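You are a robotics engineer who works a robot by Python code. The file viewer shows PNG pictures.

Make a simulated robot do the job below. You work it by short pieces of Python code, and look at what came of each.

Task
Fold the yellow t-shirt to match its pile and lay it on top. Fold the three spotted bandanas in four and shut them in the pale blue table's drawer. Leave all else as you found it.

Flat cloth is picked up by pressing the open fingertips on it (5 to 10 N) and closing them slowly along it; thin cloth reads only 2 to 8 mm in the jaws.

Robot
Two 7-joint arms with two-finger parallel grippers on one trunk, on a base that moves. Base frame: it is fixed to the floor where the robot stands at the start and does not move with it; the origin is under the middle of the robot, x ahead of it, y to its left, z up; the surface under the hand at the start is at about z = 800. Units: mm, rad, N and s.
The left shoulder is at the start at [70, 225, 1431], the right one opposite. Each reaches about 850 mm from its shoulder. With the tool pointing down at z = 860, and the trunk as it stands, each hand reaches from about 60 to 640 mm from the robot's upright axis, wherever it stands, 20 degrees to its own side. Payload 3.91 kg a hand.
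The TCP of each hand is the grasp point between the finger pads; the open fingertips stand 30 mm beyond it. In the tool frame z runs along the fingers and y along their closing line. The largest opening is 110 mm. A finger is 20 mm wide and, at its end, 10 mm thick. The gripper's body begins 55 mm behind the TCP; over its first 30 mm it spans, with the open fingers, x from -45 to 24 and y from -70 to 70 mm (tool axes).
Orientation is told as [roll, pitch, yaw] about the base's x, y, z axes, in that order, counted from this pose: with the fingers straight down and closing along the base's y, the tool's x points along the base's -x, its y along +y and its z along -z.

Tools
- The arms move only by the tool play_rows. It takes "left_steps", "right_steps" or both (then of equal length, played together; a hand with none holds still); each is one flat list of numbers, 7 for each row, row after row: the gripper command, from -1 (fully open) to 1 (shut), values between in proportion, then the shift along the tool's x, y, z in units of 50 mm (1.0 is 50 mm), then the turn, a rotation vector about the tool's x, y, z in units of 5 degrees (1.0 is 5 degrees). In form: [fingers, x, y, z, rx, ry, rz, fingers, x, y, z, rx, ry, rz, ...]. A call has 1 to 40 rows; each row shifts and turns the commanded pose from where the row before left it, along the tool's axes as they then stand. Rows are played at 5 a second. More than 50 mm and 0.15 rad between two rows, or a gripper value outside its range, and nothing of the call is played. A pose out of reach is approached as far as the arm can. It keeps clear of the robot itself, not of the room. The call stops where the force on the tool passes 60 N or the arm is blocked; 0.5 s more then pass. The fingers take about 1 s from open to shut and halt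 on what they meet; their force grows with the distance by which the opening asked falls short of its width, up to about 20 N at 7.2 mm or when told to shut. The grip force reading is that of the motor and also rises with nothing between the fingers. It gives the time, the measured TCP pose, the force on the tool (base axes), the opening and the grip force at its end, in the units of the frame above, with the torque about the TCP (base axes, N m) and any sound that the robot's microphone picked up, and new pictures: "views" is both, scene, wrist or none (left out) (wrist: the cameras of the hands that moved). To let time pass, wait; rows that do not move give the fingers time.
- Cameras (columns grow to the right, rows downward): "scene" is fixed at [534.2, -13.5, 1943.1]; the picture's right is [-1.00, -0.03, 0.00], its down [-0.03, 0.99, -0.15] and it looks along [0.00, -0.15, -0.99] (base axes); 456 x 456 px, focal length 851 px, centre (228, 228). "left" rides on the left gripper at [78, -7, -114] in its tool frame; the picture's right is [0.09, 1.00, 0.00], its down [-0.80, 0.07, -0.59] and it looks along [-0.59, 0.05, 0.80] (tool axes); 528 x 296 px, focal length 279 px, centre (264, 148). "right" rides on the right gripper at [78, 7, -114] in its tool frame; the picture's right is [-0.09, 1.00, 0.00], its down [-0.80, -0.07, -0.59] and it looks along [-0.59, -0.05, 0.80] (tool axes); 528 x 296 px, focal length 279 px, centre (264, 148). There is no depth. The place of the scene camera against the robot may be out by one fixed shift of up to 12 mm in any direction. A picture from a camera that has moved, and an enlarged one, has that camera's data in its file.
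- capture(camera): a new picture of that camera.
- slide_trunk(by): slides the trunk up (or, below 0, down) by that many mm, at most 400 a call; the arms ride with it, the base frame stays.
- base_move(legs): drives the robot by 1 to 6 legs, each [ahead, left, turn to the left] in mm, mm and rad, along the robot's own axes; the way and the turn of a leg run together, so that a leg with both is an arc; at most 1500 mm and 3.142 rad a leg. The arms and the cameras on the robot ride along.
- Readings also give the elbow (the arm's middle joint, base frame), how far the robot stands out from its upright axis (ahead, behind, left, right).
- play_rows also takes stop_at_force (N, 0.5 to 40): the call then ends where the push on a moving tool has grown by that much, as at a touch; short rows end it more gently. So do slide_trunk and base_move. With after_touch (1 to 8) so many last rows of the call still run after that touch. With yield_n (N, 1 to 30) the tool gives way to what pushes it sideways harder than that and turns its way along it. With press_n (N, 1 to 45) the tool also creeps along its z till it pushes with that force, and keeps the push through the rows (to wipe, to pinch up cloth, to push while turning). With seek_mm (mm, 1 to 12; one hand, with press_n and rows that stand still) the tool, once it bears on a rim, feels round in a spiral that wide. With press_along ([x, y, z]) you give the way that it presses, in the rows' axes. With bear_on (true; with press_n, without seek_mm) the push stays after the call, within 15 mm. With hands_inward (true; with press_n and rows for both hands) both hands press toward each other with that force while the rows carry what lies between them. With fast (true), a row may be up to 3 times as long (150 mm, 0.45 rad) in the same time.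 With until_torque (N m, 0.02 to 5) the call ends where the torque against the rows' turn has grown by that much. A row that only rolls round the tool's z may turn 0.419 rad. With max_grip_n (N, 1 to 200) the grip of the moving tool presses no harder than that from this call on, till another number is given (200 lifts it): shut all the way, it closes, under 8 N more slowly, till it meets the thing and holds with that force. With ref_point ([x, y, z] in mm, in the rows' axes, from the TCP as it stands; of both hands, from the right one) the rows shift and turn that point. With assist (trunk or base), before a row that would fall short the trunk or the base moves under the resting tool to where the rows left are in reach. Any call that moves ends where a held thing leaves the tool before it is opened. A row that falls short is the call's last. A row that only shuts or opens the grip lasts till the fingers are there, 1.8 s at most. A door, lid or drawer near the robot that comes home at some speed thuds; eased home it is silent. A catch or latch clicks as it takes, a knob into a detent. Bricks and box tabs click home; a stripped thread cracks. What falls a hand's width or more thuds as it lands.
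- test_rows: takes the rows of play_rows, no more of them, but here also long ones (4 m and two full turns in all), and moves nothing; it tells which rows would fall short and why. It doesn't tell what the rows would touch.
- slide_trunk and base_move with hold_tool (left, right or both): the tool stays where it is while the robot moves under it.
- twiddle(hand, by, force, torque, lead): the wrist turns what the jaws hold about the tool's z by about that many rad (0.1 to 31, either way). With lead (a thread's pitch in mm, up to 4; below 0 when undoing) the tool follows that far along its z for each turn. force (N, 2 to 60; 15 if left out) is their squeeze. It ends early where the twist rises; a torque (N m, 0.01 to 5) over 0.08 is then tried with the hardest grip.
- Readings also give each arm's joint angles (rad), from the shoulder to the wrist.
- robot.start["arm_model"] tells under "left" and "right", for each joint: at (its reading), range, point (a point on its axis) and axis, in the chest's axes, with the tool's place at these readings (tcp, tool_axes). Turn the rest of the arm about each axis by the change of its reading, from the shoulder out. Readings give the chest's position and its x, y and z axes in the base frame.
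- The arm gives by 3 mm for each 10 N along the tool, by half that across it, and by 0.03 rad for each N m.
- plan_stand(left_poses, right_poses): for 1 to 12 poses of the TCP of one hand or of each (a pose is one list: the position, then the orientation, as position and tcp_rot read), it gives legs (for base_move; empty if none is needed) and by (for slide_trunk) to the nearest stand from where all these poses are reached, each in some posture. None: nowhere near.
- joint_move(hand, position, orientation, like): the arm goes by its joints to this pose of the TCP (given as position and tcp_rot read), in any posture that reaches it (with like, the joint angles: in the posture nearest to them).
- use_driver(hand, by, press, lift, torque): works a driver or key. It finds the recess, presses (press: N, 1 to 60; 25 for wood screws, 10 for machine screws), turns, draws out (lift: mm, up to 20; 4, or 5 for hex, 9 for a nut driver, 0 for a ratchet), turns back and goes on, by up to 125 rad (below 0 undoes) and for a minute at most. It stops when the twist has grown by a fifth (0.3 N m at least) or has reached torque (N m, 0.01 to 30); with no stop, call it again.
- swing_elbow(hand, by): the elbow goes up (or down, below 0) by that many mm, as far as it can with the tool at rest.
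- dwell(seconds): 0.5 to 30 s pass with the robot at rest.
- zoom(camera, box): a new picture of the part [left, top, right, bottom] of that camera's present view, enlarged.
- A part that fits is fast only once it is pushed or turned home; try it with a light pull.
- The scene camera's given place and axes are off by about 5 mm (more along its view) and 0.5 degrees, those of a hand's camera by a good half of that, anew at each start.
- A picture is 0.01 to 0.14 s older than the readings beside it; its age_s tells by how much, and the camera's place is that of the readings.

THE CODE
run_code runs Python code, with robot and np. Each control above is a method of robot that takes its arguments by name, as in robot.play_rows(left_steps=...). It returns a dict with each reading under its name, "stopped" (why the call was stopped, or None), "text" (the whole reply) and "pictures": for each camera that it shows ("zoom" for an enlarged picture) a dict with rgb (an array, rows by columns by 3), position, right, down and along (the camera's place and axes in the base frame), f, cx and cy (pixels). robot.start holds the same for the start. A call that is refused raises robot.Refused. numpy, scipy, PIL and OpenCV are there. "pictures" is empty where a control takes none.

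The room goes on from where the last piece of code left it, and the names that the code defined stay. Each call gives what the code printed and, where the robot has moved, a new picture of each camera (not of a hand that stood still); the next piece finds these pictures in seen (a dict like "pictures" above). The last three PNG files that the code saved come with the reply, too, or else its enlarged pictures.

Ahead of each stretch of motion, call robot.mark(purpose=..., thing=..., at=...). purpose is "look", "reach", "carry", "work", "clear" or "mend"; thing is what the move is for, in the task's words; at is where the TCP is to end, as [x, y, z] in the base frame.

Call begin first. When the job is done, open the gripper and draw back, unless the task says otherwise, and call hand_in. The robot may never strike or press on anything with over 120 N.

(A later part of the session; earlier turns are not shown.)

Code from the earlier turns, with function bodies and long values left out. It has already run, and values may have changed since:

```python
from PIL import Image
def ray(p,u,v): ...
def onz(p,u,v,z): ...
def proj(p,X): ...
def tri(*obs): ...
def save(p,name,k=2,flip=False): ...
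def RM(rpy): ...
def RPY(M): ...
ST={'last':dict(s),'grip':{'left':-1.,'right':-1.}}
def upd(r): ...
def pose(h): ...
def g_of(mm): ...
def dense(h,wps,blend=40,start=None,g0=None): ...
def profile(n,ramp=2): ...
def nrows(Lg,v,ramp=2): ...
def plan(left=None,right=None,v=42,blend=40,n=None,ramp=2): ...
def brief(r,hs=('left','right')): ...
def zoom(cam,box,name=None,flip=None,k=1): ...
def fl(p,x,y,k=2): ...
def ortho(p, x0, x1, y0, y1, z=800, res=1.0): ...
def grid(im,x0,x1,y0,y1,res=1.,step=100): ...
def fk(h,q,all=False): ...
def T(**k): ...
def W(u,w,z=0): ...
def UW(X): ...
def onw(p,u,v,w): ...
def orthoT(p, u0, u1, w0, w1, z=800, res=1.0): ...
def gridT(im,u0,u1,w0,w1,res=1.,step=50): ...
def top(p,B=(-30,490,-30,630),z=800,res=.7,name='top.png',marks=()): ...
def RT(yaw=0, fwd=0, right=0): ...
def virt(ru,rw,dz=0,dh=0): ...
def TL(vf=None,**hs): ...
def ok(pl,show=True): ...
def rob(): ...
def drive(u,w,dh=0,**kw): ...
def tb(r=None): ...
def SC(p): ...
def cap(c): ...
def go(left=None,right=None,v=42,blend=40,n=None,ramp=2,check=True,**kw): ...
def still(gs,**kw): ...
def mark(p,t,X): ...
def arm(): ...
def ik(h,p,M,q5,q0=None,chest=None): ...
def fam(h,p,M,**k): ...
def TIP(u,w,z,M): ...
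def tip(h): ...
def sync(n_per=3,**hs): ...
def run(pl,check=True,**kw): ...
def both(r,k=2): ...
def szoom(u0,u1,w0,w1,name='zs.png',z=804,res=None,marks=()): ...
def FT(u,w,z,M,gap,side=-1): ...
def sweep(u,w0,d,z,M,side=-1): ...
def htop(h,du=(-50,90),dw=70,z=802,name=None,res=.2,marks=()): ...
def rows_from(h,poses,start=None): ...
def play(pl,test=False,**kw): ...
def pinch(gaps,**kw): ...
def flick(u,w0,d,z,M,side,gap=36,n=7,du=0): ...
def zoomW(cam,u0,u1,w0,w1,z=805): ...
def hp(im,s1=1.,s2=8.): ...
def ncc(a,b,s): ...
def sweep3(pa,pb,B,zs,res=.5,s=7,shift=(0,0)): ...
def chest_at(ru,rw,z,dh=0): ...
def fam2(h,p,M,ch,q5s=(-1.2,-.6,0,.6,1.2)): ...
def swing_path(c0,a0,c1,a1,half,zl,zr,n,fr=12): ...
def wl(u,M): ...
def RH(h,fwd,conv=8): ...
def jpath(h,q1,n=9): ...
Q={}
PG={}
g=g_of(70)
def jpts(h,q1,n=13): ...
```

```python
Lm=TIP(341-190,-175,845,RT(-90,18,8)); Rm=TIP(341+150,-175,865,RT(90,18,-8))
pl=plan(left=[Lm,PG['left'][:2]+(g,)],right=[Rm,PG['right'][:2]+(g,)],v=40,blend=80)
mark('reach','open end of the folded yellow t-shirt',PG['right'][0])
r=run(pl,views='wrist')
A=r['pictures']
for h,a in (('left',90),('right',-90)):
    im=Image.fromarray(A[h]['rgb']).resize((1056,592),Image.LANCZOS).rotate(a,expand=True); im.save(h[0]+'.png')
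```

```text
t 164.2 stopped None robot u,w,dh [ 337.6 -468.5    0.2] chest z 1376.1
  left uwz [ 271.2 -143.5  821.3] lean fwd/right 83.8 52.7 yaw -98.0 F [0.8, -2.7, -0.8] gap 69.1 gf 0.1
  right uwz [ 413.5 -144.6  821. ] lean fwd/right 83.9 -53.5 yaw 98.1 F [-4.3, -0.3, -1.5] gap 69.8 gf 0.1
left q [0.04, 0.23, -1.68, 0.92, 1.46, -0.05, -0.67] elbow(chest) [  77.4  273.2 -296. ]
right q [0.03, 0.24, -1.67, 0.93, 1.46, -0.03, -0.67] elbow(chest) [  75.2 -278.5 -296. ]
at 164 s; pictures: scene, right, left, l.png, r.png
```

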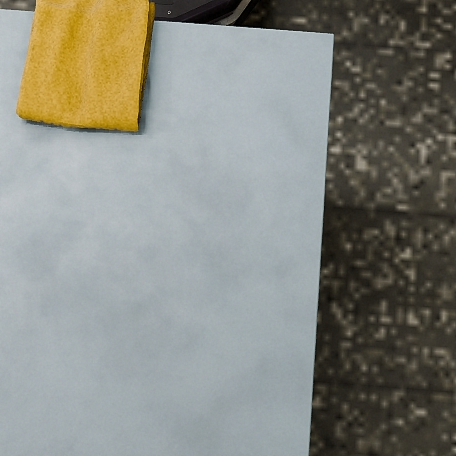

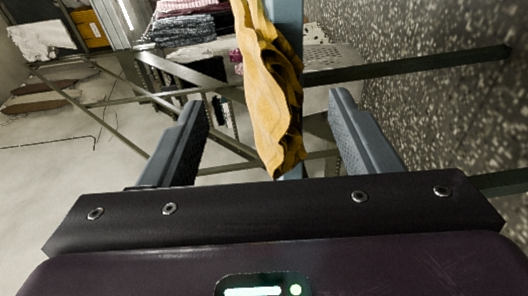

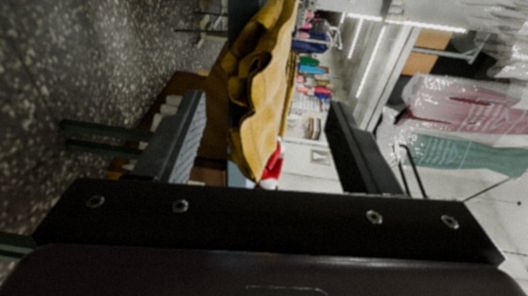

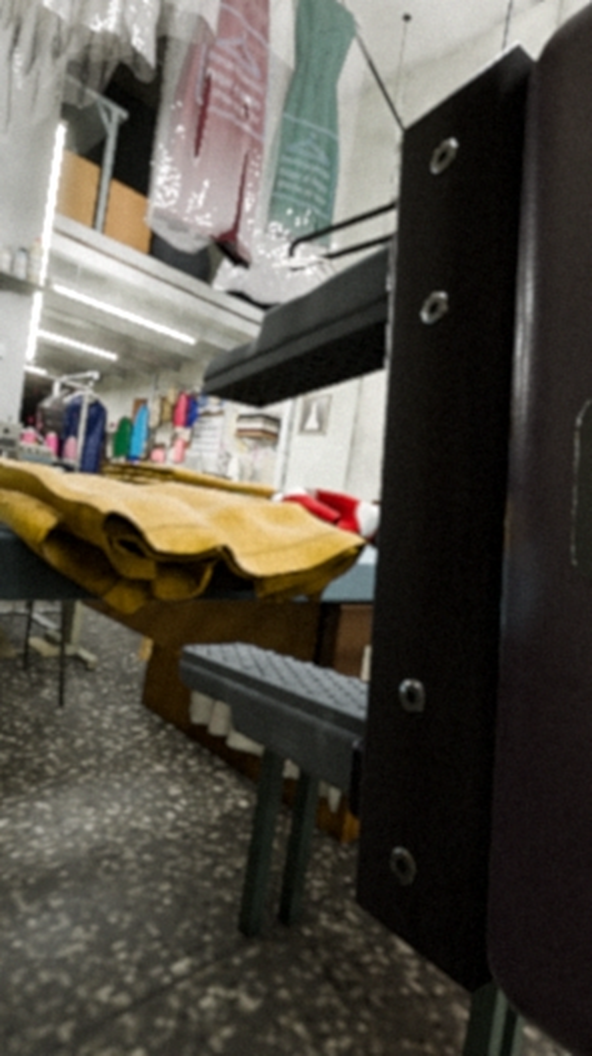

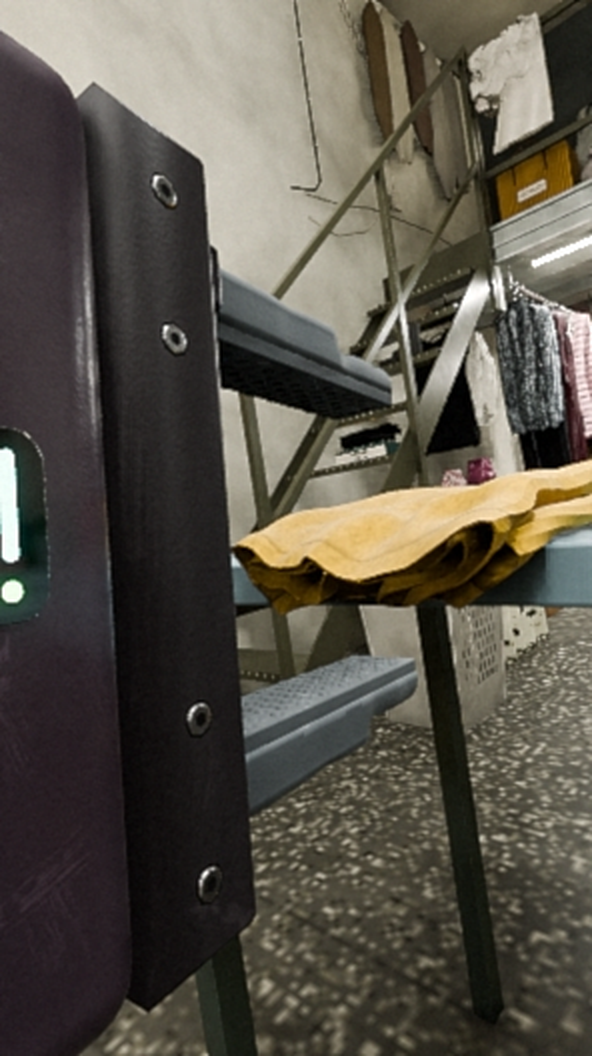

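```python
Lq=lambda x,y:(A['left'],(1056-y)/2,x/2); Rq=lambda x,y:(A['right'],y/2,(592-x)/2)
for n,a,b in (('hemR',(362,542),(490,522)),('hemL',(107,515),(233,550)),('colL',(125,610),(280,612)),('colR',(305,597),(462,605)),('hem dip',(262,577),(355,580))):
    X,e=tri(Lq(*a),Rq(*b)); print(n,UW(X),np.round(e,1))
print('edge',onw(*Rq(570,535),-9),onw(*Rq(570,605),-9))
def two(u,w,z,f,half=52,conv=8,g=None): return TIP(u-half,w,z,RH('left',f,conv))+(g,),TIP(u+half,w,z,RH('right',f,conv))+(g,)
def TW(vf,lst): 
    ps=[two(*x) for x in lst]; return TL(vf,left=[p[0][:2] for p in ps],right=[p[1][:2] for p in ps])
TW(None,[(338,-60,805,86),(338,-15,803,86),(338,-10,850,80),(338,20,950,60),(338,70,1030,40),(338,80,1060,30)])
```

```text
hemR [416.4 -54.8 814.5] [1.3 1.3]
hemL [269.6 -54.7 813.2] [1.8 1.8]
colL [288.  -43.7 776.3] [1.1 1.1]
colR [393.3 -40.7 781. ] [1.4 1.4]
hem dip [349.6 -53.  793.6] [0.6 0.6]
edge [427.4  -9.  801.8] [423.9  -9.  773.1]
    every row is in reach
at 164 s; pictures: scene
```

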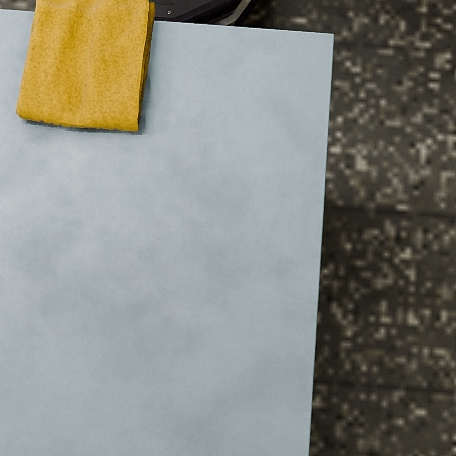

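```python
def seq2(lst,**k):
    ps=[two(*x,**k) if len(x)==4 else two(*x[:4],**{**k,'g':x[4]}) for x in lst]; return [p[0] for p in ps],[p[1] for p in ps]
Lw,Rw=seq2([(341,-70,800,87,g_of(88)),(341,-17,799,88,g_of(88))],half=61,conv=6)
mark('reach','open end of the folded yellow t-shirt',Rw[-1][0])
r=go(left=Lw,right=Rw,v=22,blend=20,views='wrist'); arm()
def side(r):
    ims=[np.array(Image.fromarray(r['pictures'][h]['rgb']).resize((1056,592),Image.LANCZOS).rotate(a,expand=True))[150:900] for h,a in (('left',90),('right',-90))]
    Image.fromarray(np.concatenate(ims,1)).save('side.png')
side(r)
```

```text
t 166.0 stopped None robot u,w,dh [ 337.6 -468.6    0.2] chest z 1375.7
  left uwz [276.7 -47.5 799.6] lean fwd/right 87.9 70.6 yaw -96.0 F [0.9, -3.1, -0.5] gap 88.6 gf 0.0
  right uwz [404.8 -46.4 799.3] lean fwd/right 88.0 -71.8 yaw 96.1 F [-4.0, -3.6, -0.5] gap 87.8 gf 0.1
left q [0.06, -0.07, -1.14, 0.48, 1.21, 0.42, -0.64] elbow(chest) [  94.7  185.8 -296.5]
right q [0.06, -0.06, -1.12, 0.48, 1.21, 0.42, -0.64] elbow(chest) [  93.9 -187.6 -296.5]
at 166 s; pictures: scene, right, left, side.png
```

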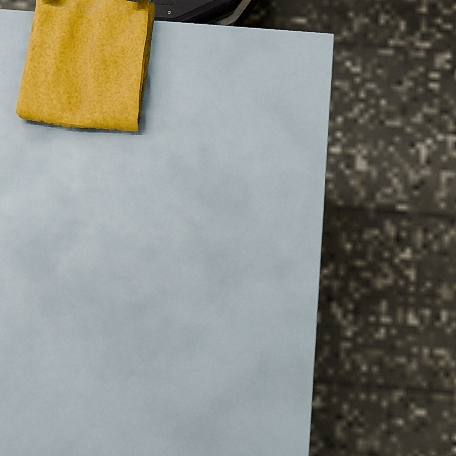

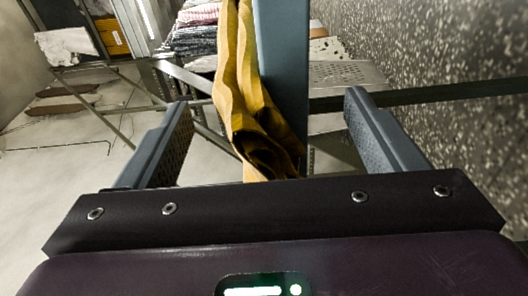

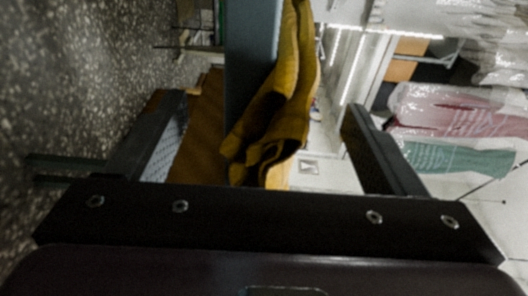

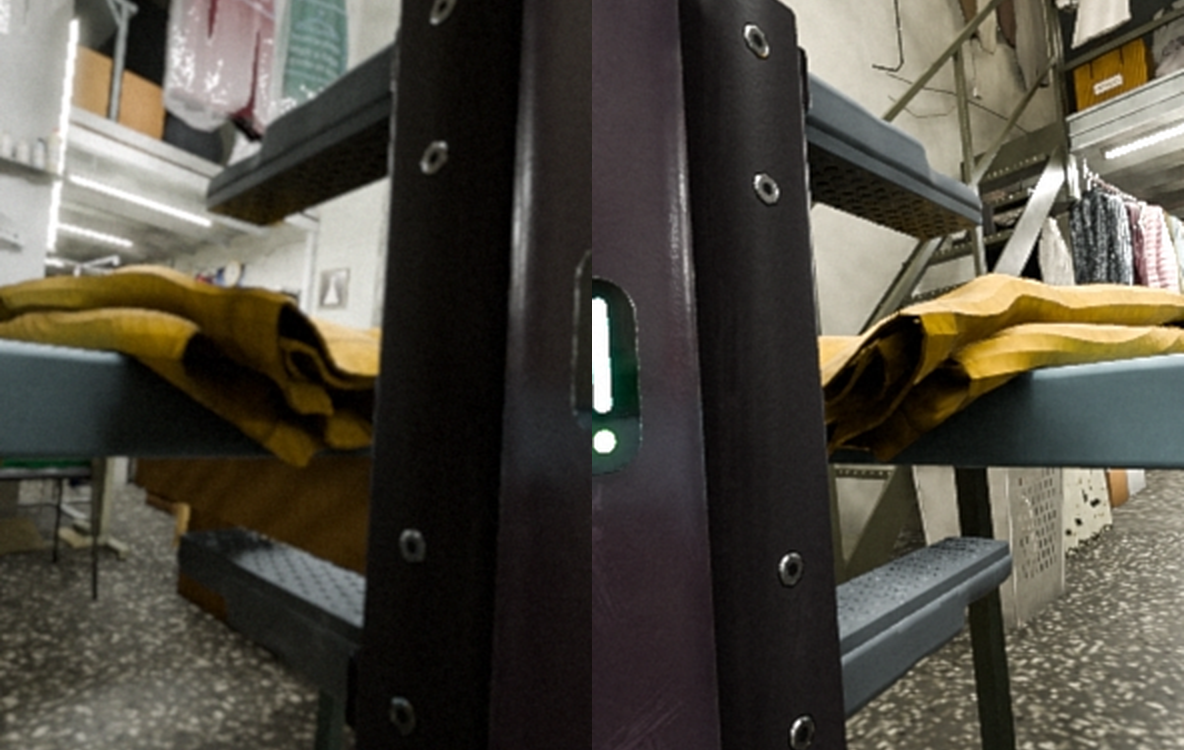

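```python
Lw,Rw=seq2([(341,-15,800,88,g_of(76)),(341,-14,802,88,g_of(62)),(341,-14,804,88,g_of(48)),(341,-15,806,88,g_of(35)),(341,-15,808,88,g_of(23)),(341,-15,809,88,g_of(12)),(341,-15,809,88,1),(341,-15,809,88,1),(341,-15,809,88,1)],half=61,conv=6)
r=run({'left':Lw,'right':Rw},views='wrist'); side(r)
```

```text
t 168.5 stopped None robot u,w,dh [ 337.6 -468.5    0.2] chest z 1375.7
  left uwz [276.5 -45.  809.9] lean fwd/right 88.0 71.5 yaw -96.0 F [1.1, -3.4, -0.8] gap 7.0 gf 13.0
  right uwz [405.6 -44.6 810.6] lean fwd/right 87.9 -70.7 yaw 96.0 F [-3.6, -2.4, -3.1] gap 7.4 gf 14.2
left q [0.05, 0.0, -1.2, 0.62, 1.21, 0.33, -0.68] elbow(chest) [  91.8  208.  -298.5]
right q [0.05, 0.03, -1.2, 0.65, 1.2, 0.32, -0.69] elbow(chest) [  89.4 -214.7 -299.5]
at 169 s; pictures: scene, right, left, side.png
```

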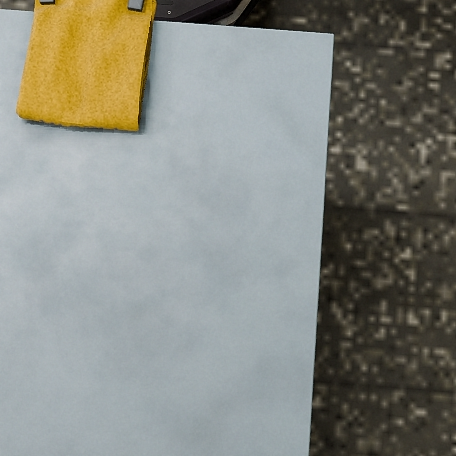

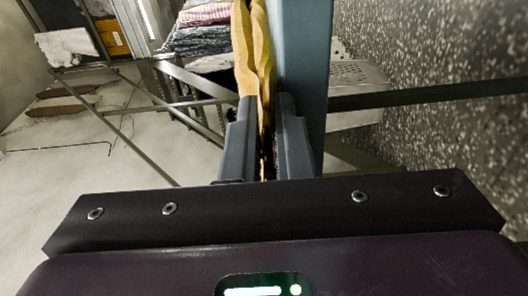

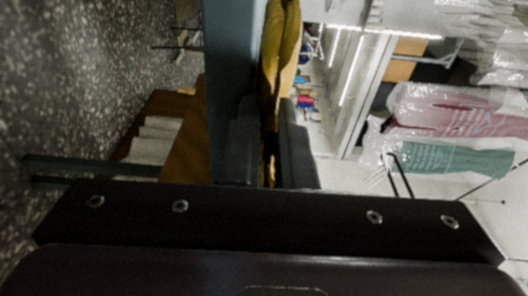

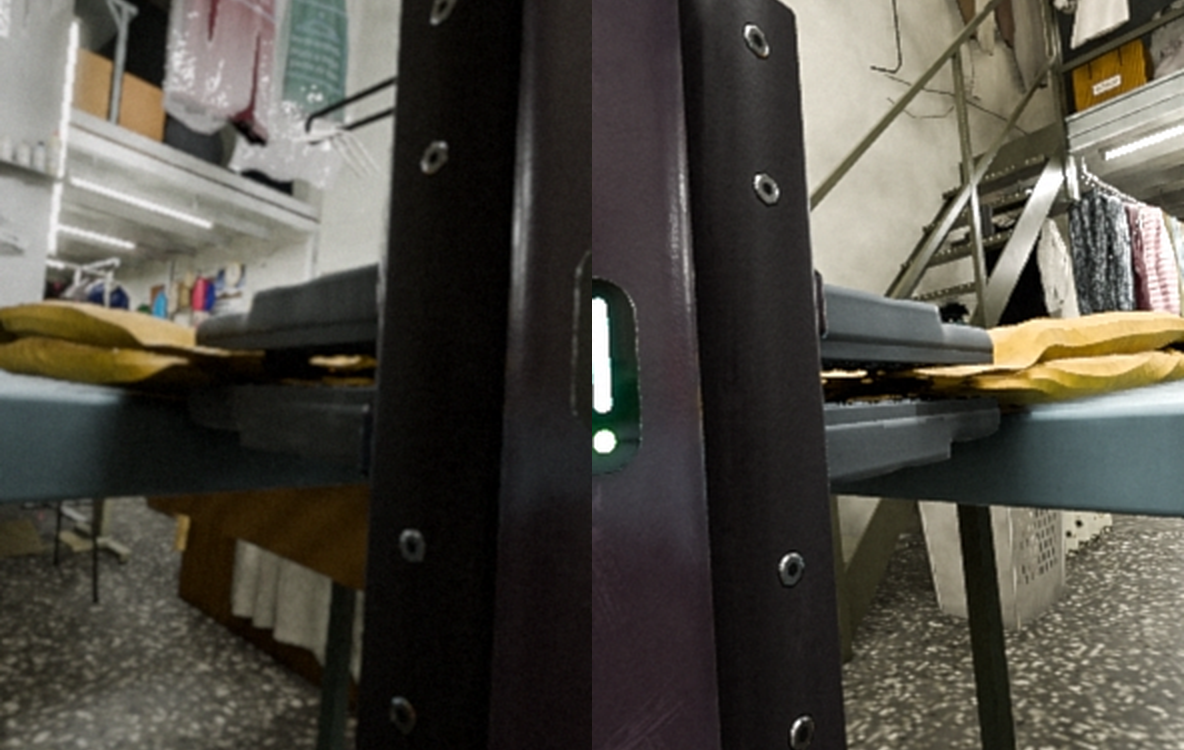

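```python
def TW(vf,lst,**k): 
    Lw,Rw=seq2(lst,**k); return TL(vf,left=[p[:2] for p in Lw],right=[p[:2] for p in Rw])
K=dict(half=61,conv=6)
Lw,Rw=seq2([(341,-14,850,80),(341,0,920,60),(341,0,990,42),(341,-35,1035,28)],**K)
pl=sync(3.5,left=Lw,right=Rw)
if ok(pl):
    mark('carry','folded yellow t-shirt',Rw[-1][0])
    r=run(pl,views='wrist'); both(r)
    for dz in (0,40,65):
        print(dz); TW(virt(625,-30,dz),[(627,400,1075,26),(627,375,1040,16),(627,420,1020,8),(627,470,975,-4),(627,500,930,-14),(627,517,888,-20)],**K)
```

```text
16 rows: every row is in reach
t 172.2 stopped None robot u,w,dh [ 337.6 -468.5    0.2] chest z 1376.3
  left uwz [ 277.5  -49.9 1061.3] lean fwd/right 28.2 6.9 yaw -93.0 F [1.9, 0.0, -1.1] gap 7.0 gf 13.5
  right uwz [ 405.6  -49.4 1061.4] lean fwd/right 28.1 -6.8 yaw 92.8 F [-1.3, 1.2, -1.0] gap 7.2 gf 14.2
left q [0.05, 0.36, -0.75, 2.23, 0.42, -1.59, -1.18] elbow(chest) [  95.1  317.3 -284.1]
right q [0.02, 0.35, -0.7, 2.24, 0.36, -1.59, -1.16] elbow(chest) [  86.8 -313.8 -286. ]
0
    right hand would fall short: row 6 (row 6: the arm would meet the robot's body; short by 36.0 mm and 0.087 rad; another posture of the arm reaches the last pose)
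40
    left hand would fall short: row 5, 6 (row 5: the arm would meet the robot's body; short by 19.0 mm and 0.052 rad; another posture of the arm reaches the last pose) || right hand would fall short: row 5, 6 (row 5: the arm would meet the robot's body; short by 19.0 mm and 0.052 rad; another posture of the arm reaches the last pose)
65
    left hand would fall short: row 5, 6 (row 5: the arm would meet the robot's body; short by 48.0 mm and 0.14 rad; the last pose is in reach with the trunk moved by -150.0 mm) || right hand would fall short: row 5, 6 (row 5: the arm would meet the robot's body; short by 48.0 mm and 0.14 rad; the last pose is in reach with the trunk moved by -150.0 mm)
at 173 s; pictures: scene, right, left, l.png, r.png
```

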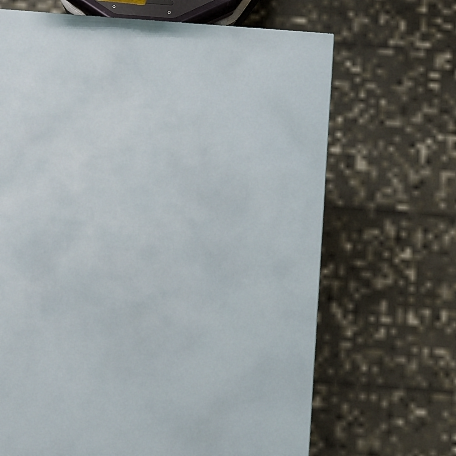

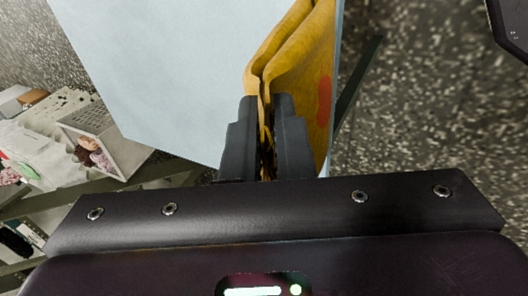

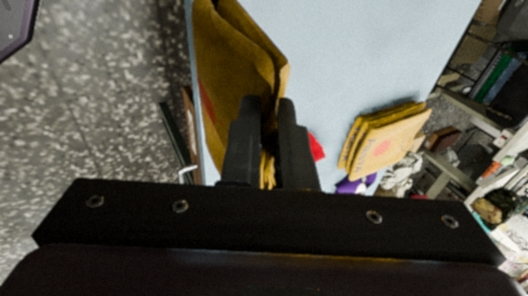

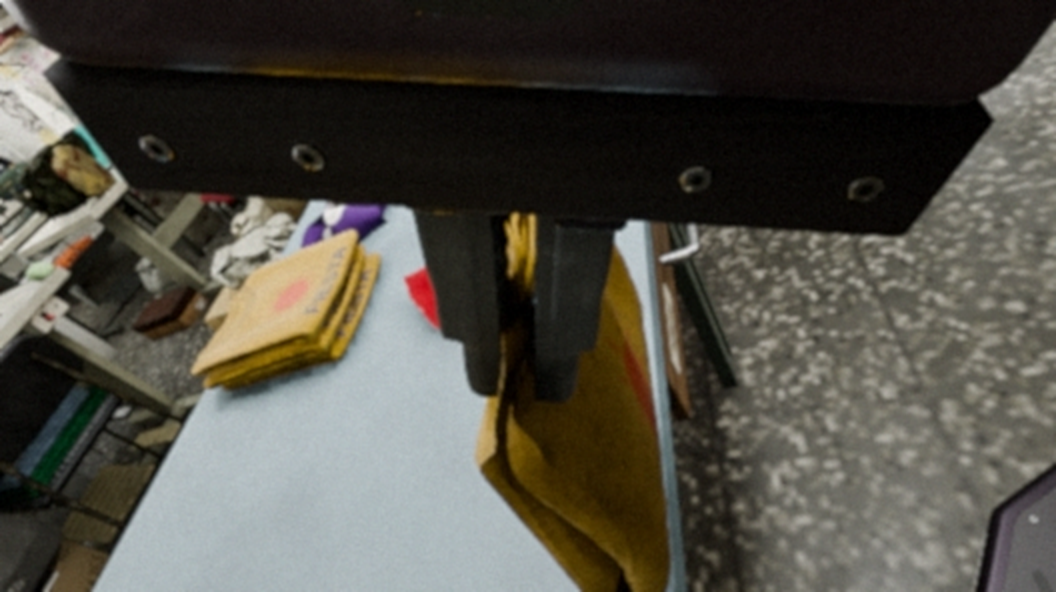

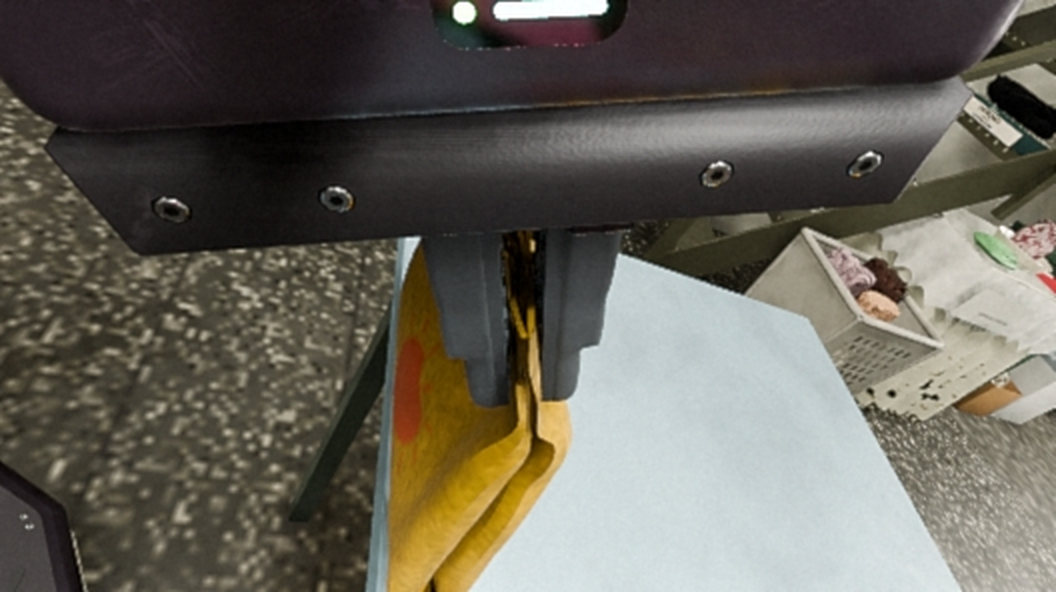

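```python
Lw,Rw=seq2([(338,-62,1072,28)],**K)
mark('carry','folded yellow t-shirt',W(686,360,1100))
r=go(left=Lw,right=Rw,v=22)
r=drive(622,-45); arm()
A={c:cap(c) for c in ('left','right')}
save(A['left'],'l.png',2,True); save(A['right'],'r.png',2,True)
```

```text
t 174.8 stopped None robot u,w,dh [ 337.6 -468.5    0.2] chest z 1376.3
  left uwz [ 274.4  -75.6 1098.4] lean fwd/right 28.2 6.9 yaw -93.0 F [1.2, -0.5, -1.3] gap 7.0 gf 13.3
  right uwz [ 401.   -75.8 1098.1] lean fwd/right 28.1 -6.8 yaw 92.9 F [-0.5, 0.3, -2.8] gap 7.2 gf 13.6
t 178.3 stopped None robot u,w,dh [624.3 -51.1  -0.3] chest z 1376.3
  left uwz [ 563.1  341.7 1098.1] lean fwd/right 28.1 6.9 yaw -93.1 F [1.9, -0.7, 0.6] gap 7.0 gf 13.8
  right uwz [ 690.7  339.9 1097.9] lean fwd/right 28.0 -6.5 yaw 92.2 F [-3.2, -0.9, -0.7] gap 7.2 gf 14.2
left q [0.1, 0.43, -0.8, 2.36, 0.4, -1.72, -1.07] elbow(chest) [ 108.9  337.8 -275.1]
right q [0.1, 0.42, -0.8, 2.36, 0.38, -1.72, -1.06] elbow(chest) [ 107.9 -334.4 -275.9]
at 178 s; pictures: scene, right, left, l.png, r.png
```

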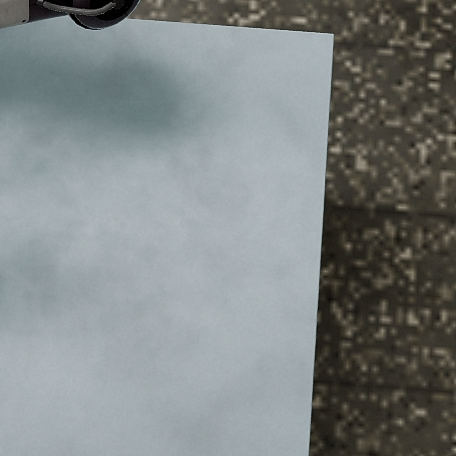

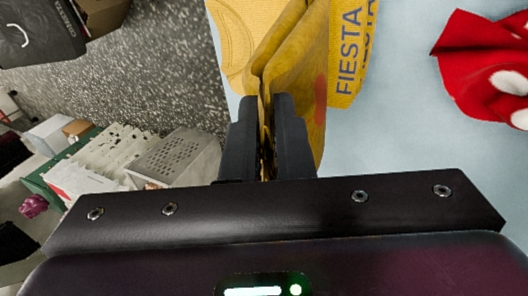

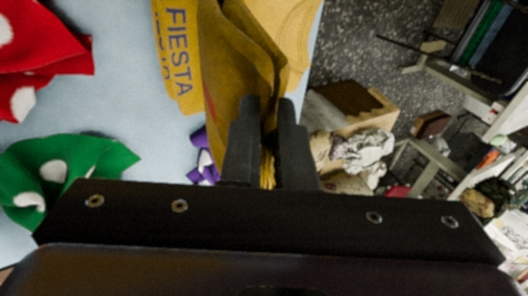

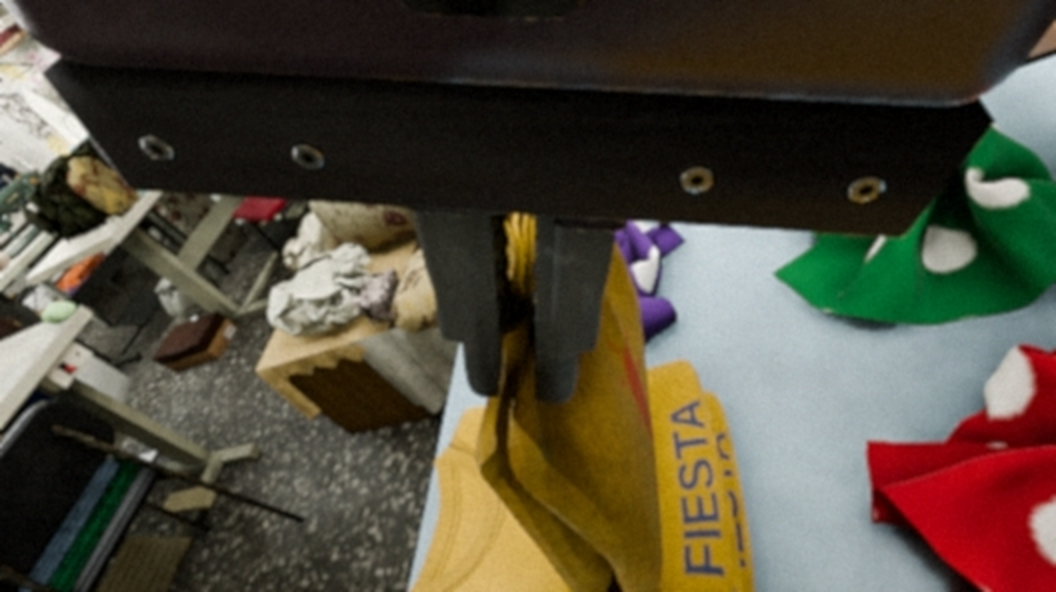

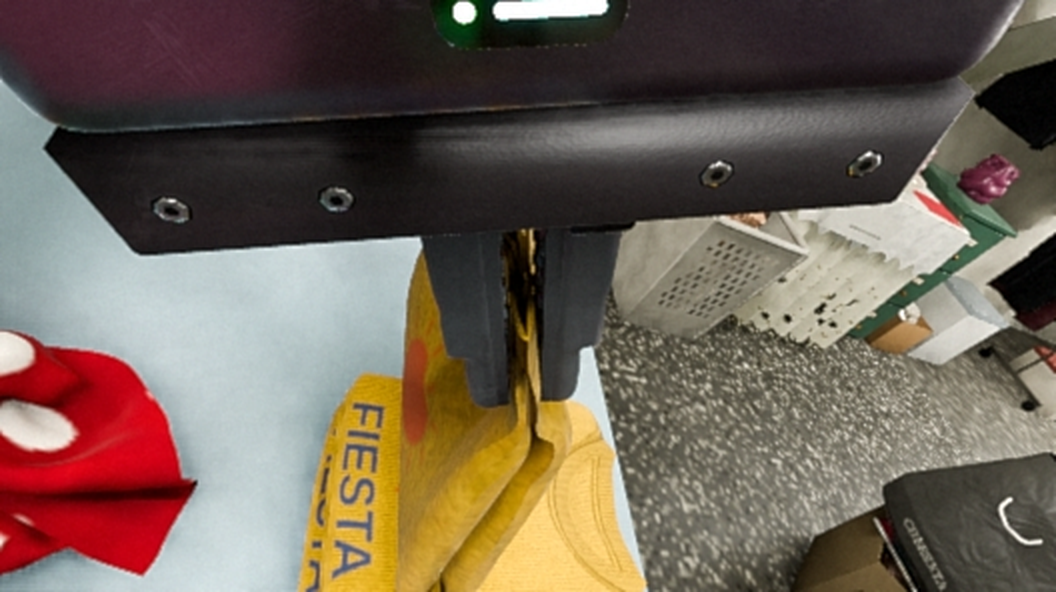

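```python
for n,a,b in (('A top',(700,402),(368,572)),('F',(722,572),(355,408))):
    print(n,UW(onz(*fl(A['left'],*a),862)),UW(onz(*fl(A['right'],*b),862)))
print('far fold corner',UW(onz(*fl(A['left'],688,360),856)),'left fold corner',UW(onz(*fl(A['right'],357,375),856)),'left shoulder',UW(onz(*fl(A['right'],590,408),858)))
B=(500,760,300,600)
Image.fromarray(np.concatenate([gridT(orthoT(A[h],*B,z=859,res=.5),*B,res=.5) for h in ('left','right')],1)).save('st.png')
for conv,fe in ((6,-14),(3,-14),(3,-18),(0,-18)):
    print(conv,fe); TW(None,[(626,345,1045,22),(626,385,1030,12),(626,440,995,2),(626,485,945,fe/2),(626,515,888,fe),(626,560,895,0)],half=61,conv=conv)
```

```text
A top [678.9 347.4 862. ] [679.1 365.7 862. ]
F [574.2 348.7 862. ] [579.8 347.8 862. ]
far fold corner [718.5 352.7 856. ] left fold corner [550.2 347.5 856. ] left shoulder [540.8 541.1 858. ]
6 -14
    left hand would fall short: row 5, 6 (row 5: the arm would meet the robot's body; short by 33.0 mm and 0.052 rad; another posture of the arm reaches the last pose) || right hand would fall short: row 5, 6 (row 5: the arm would meet the robot's body; short by 43.0 mm and 0.07 rad; another posture of the arm reaches the last pose)
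3 -14
    every row is in reach
3 -18
    every row is in reach
0 -18
    every row is in reach
at 178 s; pictures: scene, st.png
```

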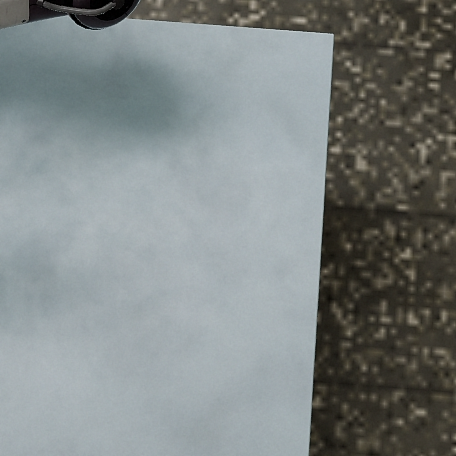

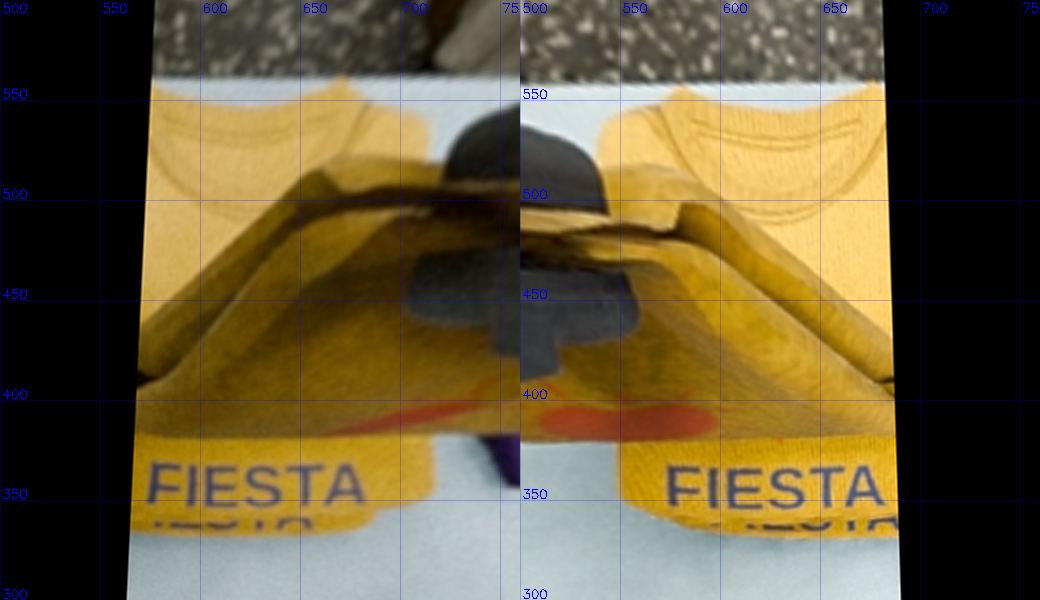

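```python
K=dict(half=61,conv=3)
Lw,Rw=seq2([(630,338,1050,22),(630,345,1027,17),(630,390,1018,11),(630,438,992,2)],**K)
mark('carry','folded yellow t-shirt',W(691,505,915))
r=run(sync(3,left=Lw,right=Rw),views='wrist'); both(r)
```

```text
t 181.6 stopped None robot u,w,dh [624.3 -51.1  -0.3] chest z 1376.3
  left uwz [ 567.4  436.7 1022.4] lean fwd/right 1.9 3.1 yaw -90.3 F [0.1, -0.5, 0.1] gap 7.0 gf 13.2
  right uwz [ 691.9  436.1 1022.3] lean fwd/right 2.3 -2.9 yaw 90.2 F [-0.8, -3.7, 0.0] gap 7.2 gf 14.3
left q [0.28, -0.04, -0.46, 1.7, 0.35, -1.93, -1.44] elbow(chest) [ 165.1  204.6 -282.7]
right q [0.27, -0.04, -0.45, 1.71, 0.34, -1.92, -1.45] elbow(chest) [ 163.4 -206.2 -282.7]
at 182 s; pictures: scene, right, left, l.png, r.png
```

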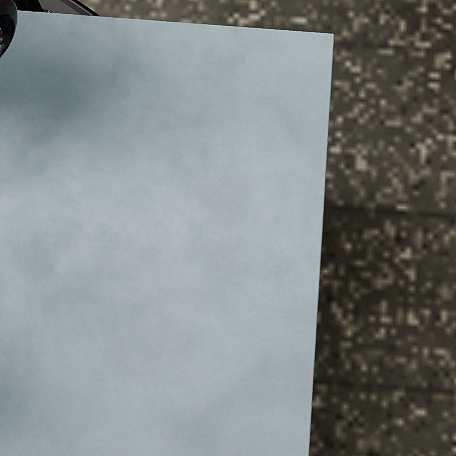

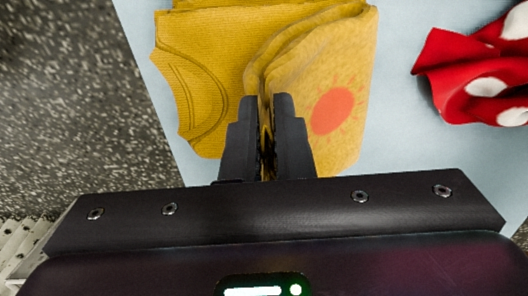

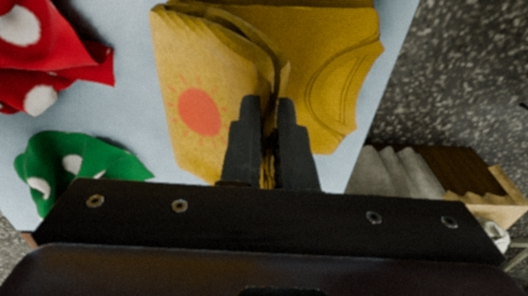

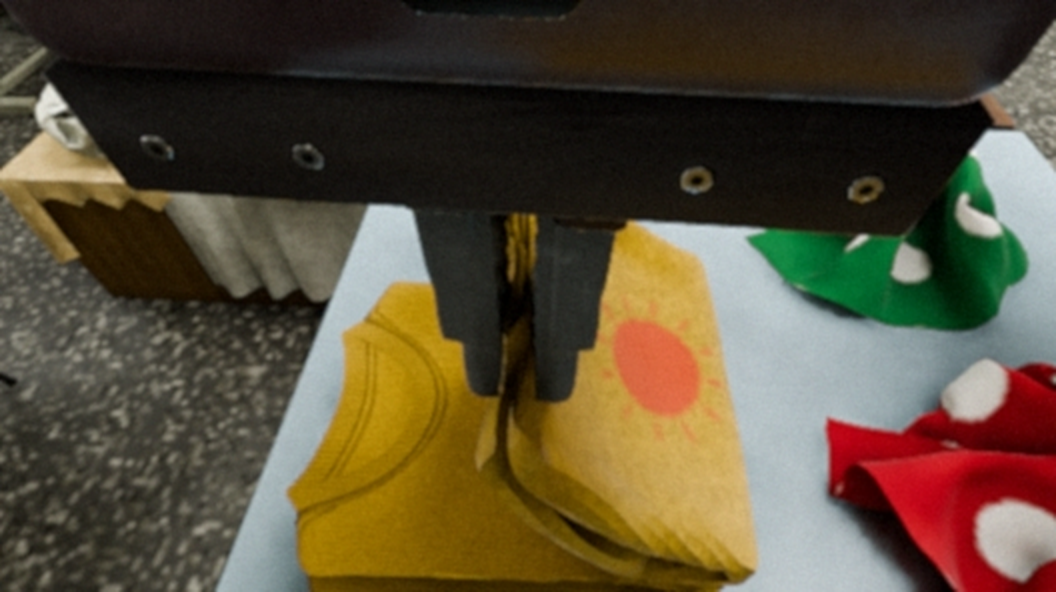

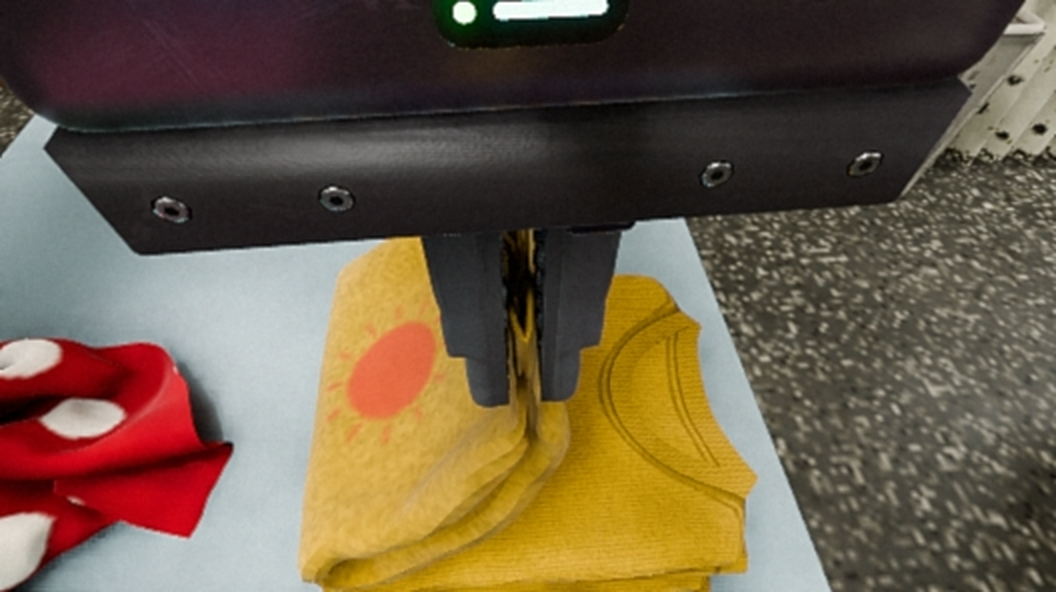

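```python
A=r['pictures']
for n,a,b in (('foldL',(755,572),(338,272)),('foldR',(703,258),(300,572)),('sun',(655,368),(390,370))):
    X,e=tri(fl(A['left'],*a),fl(A['right'],*b)); print(n,UW(X),np.round(e,1))
print('pile shoulders',UW(onz(*fl(A['left'],305,572),858)),UW(onz(*fl(A['right'],745,570),858)))
for conv,fe in ((3,-14),(3,-18),(1,-18)):
    print(conv,fe); TW(None,[(630,475,950,fe/2),(630,503,888,fe),(630,560,895,0)],half=61,conv=conv)
```

```text
foldL [548.4 343.7 884.2] [2. 2.]
foldR [713.8 350.  893.9] [0.3 0.3]
sun [630.3 382.  903.9] [1.6 1.6]
pile shoulders [539.3 539.8 858. ] [719.3 540.2 858. ]
3 -14
    left hand would fall short: row 2, 3 (row 2: the arm would meet the robot's body; short by 34.0 mm and 0.052 rad; another posture of the arm reaches the last pose)
3 -18
    every row is in reach
1 -18
    every row is in reach
at 185 s; pictures: scene
```

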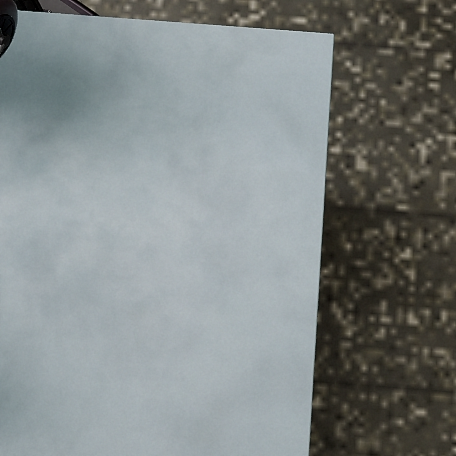

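```python
for conv,fe,w,z in ((1,-9,475,950),(1,-18,503,888),(1,-10,503,888),(-2,-12,503,888),(1,5,560,890)):
    p,M,_=two(630,w,z,fe,half=61,conv=conv)[0]; print(conv,fe,w,z)
    for q5 in (-.4,0,.35,.8):
        q,e,o=ik('left',p,M,q5); print('    ',np.round(q,2).tolist(),round(e,1),o)
```

```text
1 -9 475 950
     [0.47, -0.25, -0.09, 1.24, -0.4, -1.91, -0.97] 0.0 True
     [0.46, -0.19, -0.24, 1.26, 0.0, -1.9, -1.26] 0.0 True
     [0.48, -0.15, -0.36, 1.24, 0.35, -1.91, -1.52] 0.0 True
     [0.56, -0.12, -0.52, 1.16, 0.8, -1.94, -1.85] 0.0 True
1 -18 503 888
     [0.78, -0.21, -0.04, 0.57, -0.4, -1.69, -0.96] 0.0 True
     [0.74, -0.23, -0.11, 0.64, 0.0, -1.71, -1.3] 0.0 True
     [0.77, -0.26, -0.16, 0.59, 0.35, -1.69, -1.61] 0.0 True
     [0.97, -0.34, -0.04, 0.25, 0.8, -1.52, -2.02] 0.0 True
1 -10 503 888
     [0.61, -0.19, -0.11, 0.87, -0.4, -1.68, -0.95] 0.0 True
     [0.58, -0.21, -0.19, 0.91, 0.0, -1.68, -1.28] 0.0 True
     [0.6, -0.22, -0.25, 0.88, 0.35, -1.68, -1.58] 0.0 True
     [0.67, -0.27, -0.27, 0.74, 0.8, -1.63, -1.98] 0.0 True
-2 -12 503 888
     [0.67, -0.2, -0.14, 0.78, -0.4, -1.69, -0.92] 0.0 True
     [0.64, -0.21, -0.22, 0.82, 0.0, -1.7, -1.26] 0.0 True
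     [0.65, -0.23, -0.29, 0.79, 0.35, -1.69, -1.55] 0.0 True
     [0.74, -0.29, -0.29, 0.62, 0.8, -1.63, -1.96] 0.0 True
1 5 560 890
     [0.63, -0.11, -0.27, 0.89, -0.4, -1.43, -0.88] 0.0 True
     [0.59, -0.16, -0.26, 0.93, 0.0, -1.45, -1.25] 0.0 True
     [0.59, -0.22, -0.25, 0.9, 0.35, -1.43, -1.58] 0.0 True
     [0.67, -0.33, -0.14, 0.77, 0.8, -1.32, -2.04] 0.0 True
at 185 s; pictures: none, as the robot has not moved
```

```python
K=dict(half=61,conv=1)
for fe in (-10,-8,-12,-6):
    Lw,Rw=seq2([(630,470,955,fe*.4),(630,492,918,fe*.8),(630,502,888,fe)],**K)
    pl=sync(2.7,left=Lw,right=Rw)
    if ok(pl): break
r=run(pl,views='wrist'); both(r)
```

```text
10 rows: every row is in reach
t 187.1 stopped None robot u,w,dh [624.3 -51.1  -0.3] chest z 1376.3
  left uwz [568.2 507.3 917.7] lean fwd/right -9.7 0.9 yaw -89.6 F [1.7, 0.2, 1.7] gap 7.0 gf 12.7
  right uwz [691.  507.4 917.9] lean fwd/right -10.3 -0.9 yaw 90.0 F [-0.6, -0.4, 1.5] gap 7.2 gf 14.6
left q [0.56, -0.21, -0.25, 0.95, 0.26, -1.7, -1.49] elbow(chest) [ 237.   158.9 -236.3]
right q [0.57, -0.2, -0.24, 0.93, 0.24, -1.7, -1.51] elbow(chest) [ 239.9 -159.5 -234.3]
at 187 s; pictures: scene, right, left, l.png, r.png
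```

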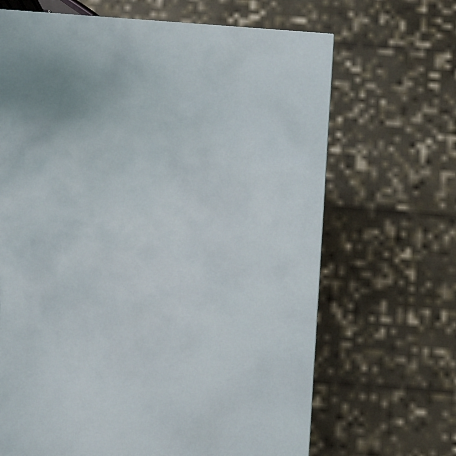

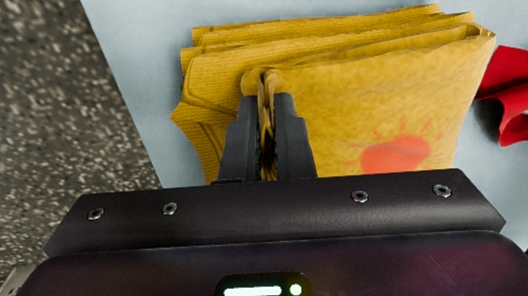

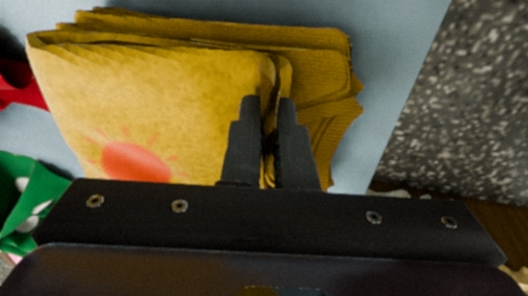

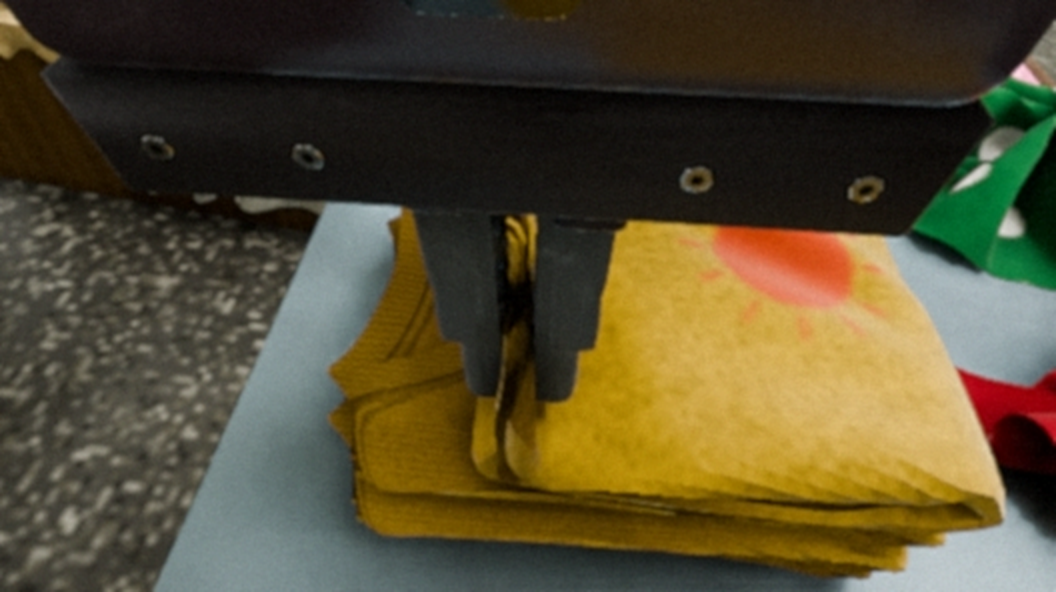

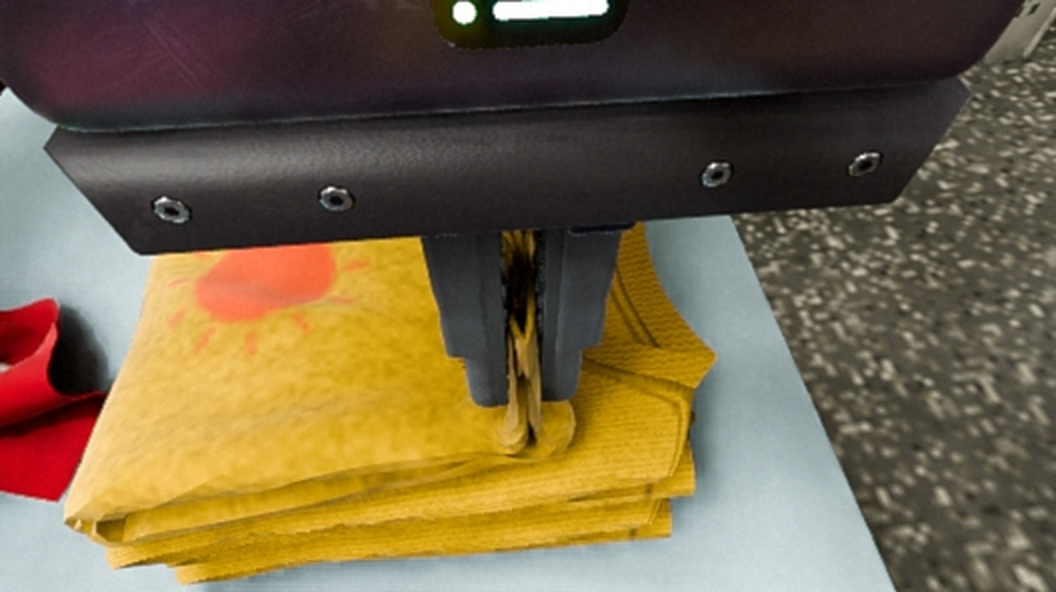

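```python
A=r['pictures']
print('fold corners',UW(onz(*fl(A['left'],1003,515),872)),UW(onz(*fl(A['right'],65,520),872)))
def fl2(lst,u=630,half=61,conv=1):
    return ([FT(u-half,w,z,RH('left',f,conv),gp,-1) for w,z,f,gp in lst],[FT(u+half,w,z,RH('right',f,conv),gp,-1) for w,z,f,gp in lst])
Lw,Rw=fl2([(494,890,-9,16),(494,890,-6,28),(494,889,-3,40),(496,888,0,52),(502,887,3,60),(512,886,6,60),(523,886,8,60),(534,886,10,60),(543,888,11,60),(549,895,12,60),(550,912,13,60),(545,935,14,60),(536,955,15,60),(530,965,15,60)])
mark('clear','folded yellow t-shirt',Rw[-1][0])
r=run({'left':Lw,'right':Rw},views='wrist'); both(r)
```

```text
fold corners [554.7 341.6 872. ] [706.3 344.9 872. ]
t 190.3 stopped None robot u,w,dh [624.3 -51.1  -0.3] chest z 1375.9
  left uwz [ 568.   555.9 1003. ] lean fwd/right 14.8 1.3 yaw -90.1 F [1.0, 0.4, 0.7] gap 60.0 gf 0.1
  right uwz [ 692.4  555.8 1002.9] lean fwd/right 15.0 -1.2 yaw 90.1 F [-1.4, -0.4, -2.1] gap 59.5 gf 0.1
left q [0.48, -0.11, -0.38, 1.33, 0.28, -1.56, -1.44] elbow(chest) [ 218.9  183.9 -254. ]
right q [0.48, -0.12, -0.38, 1.33, 0.35, -1.56, -1.52] elbow(chest) [ 218.7 -182.8 -254. ]
at 190 s; pictures: scene, right, left, l.png, r.png
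```

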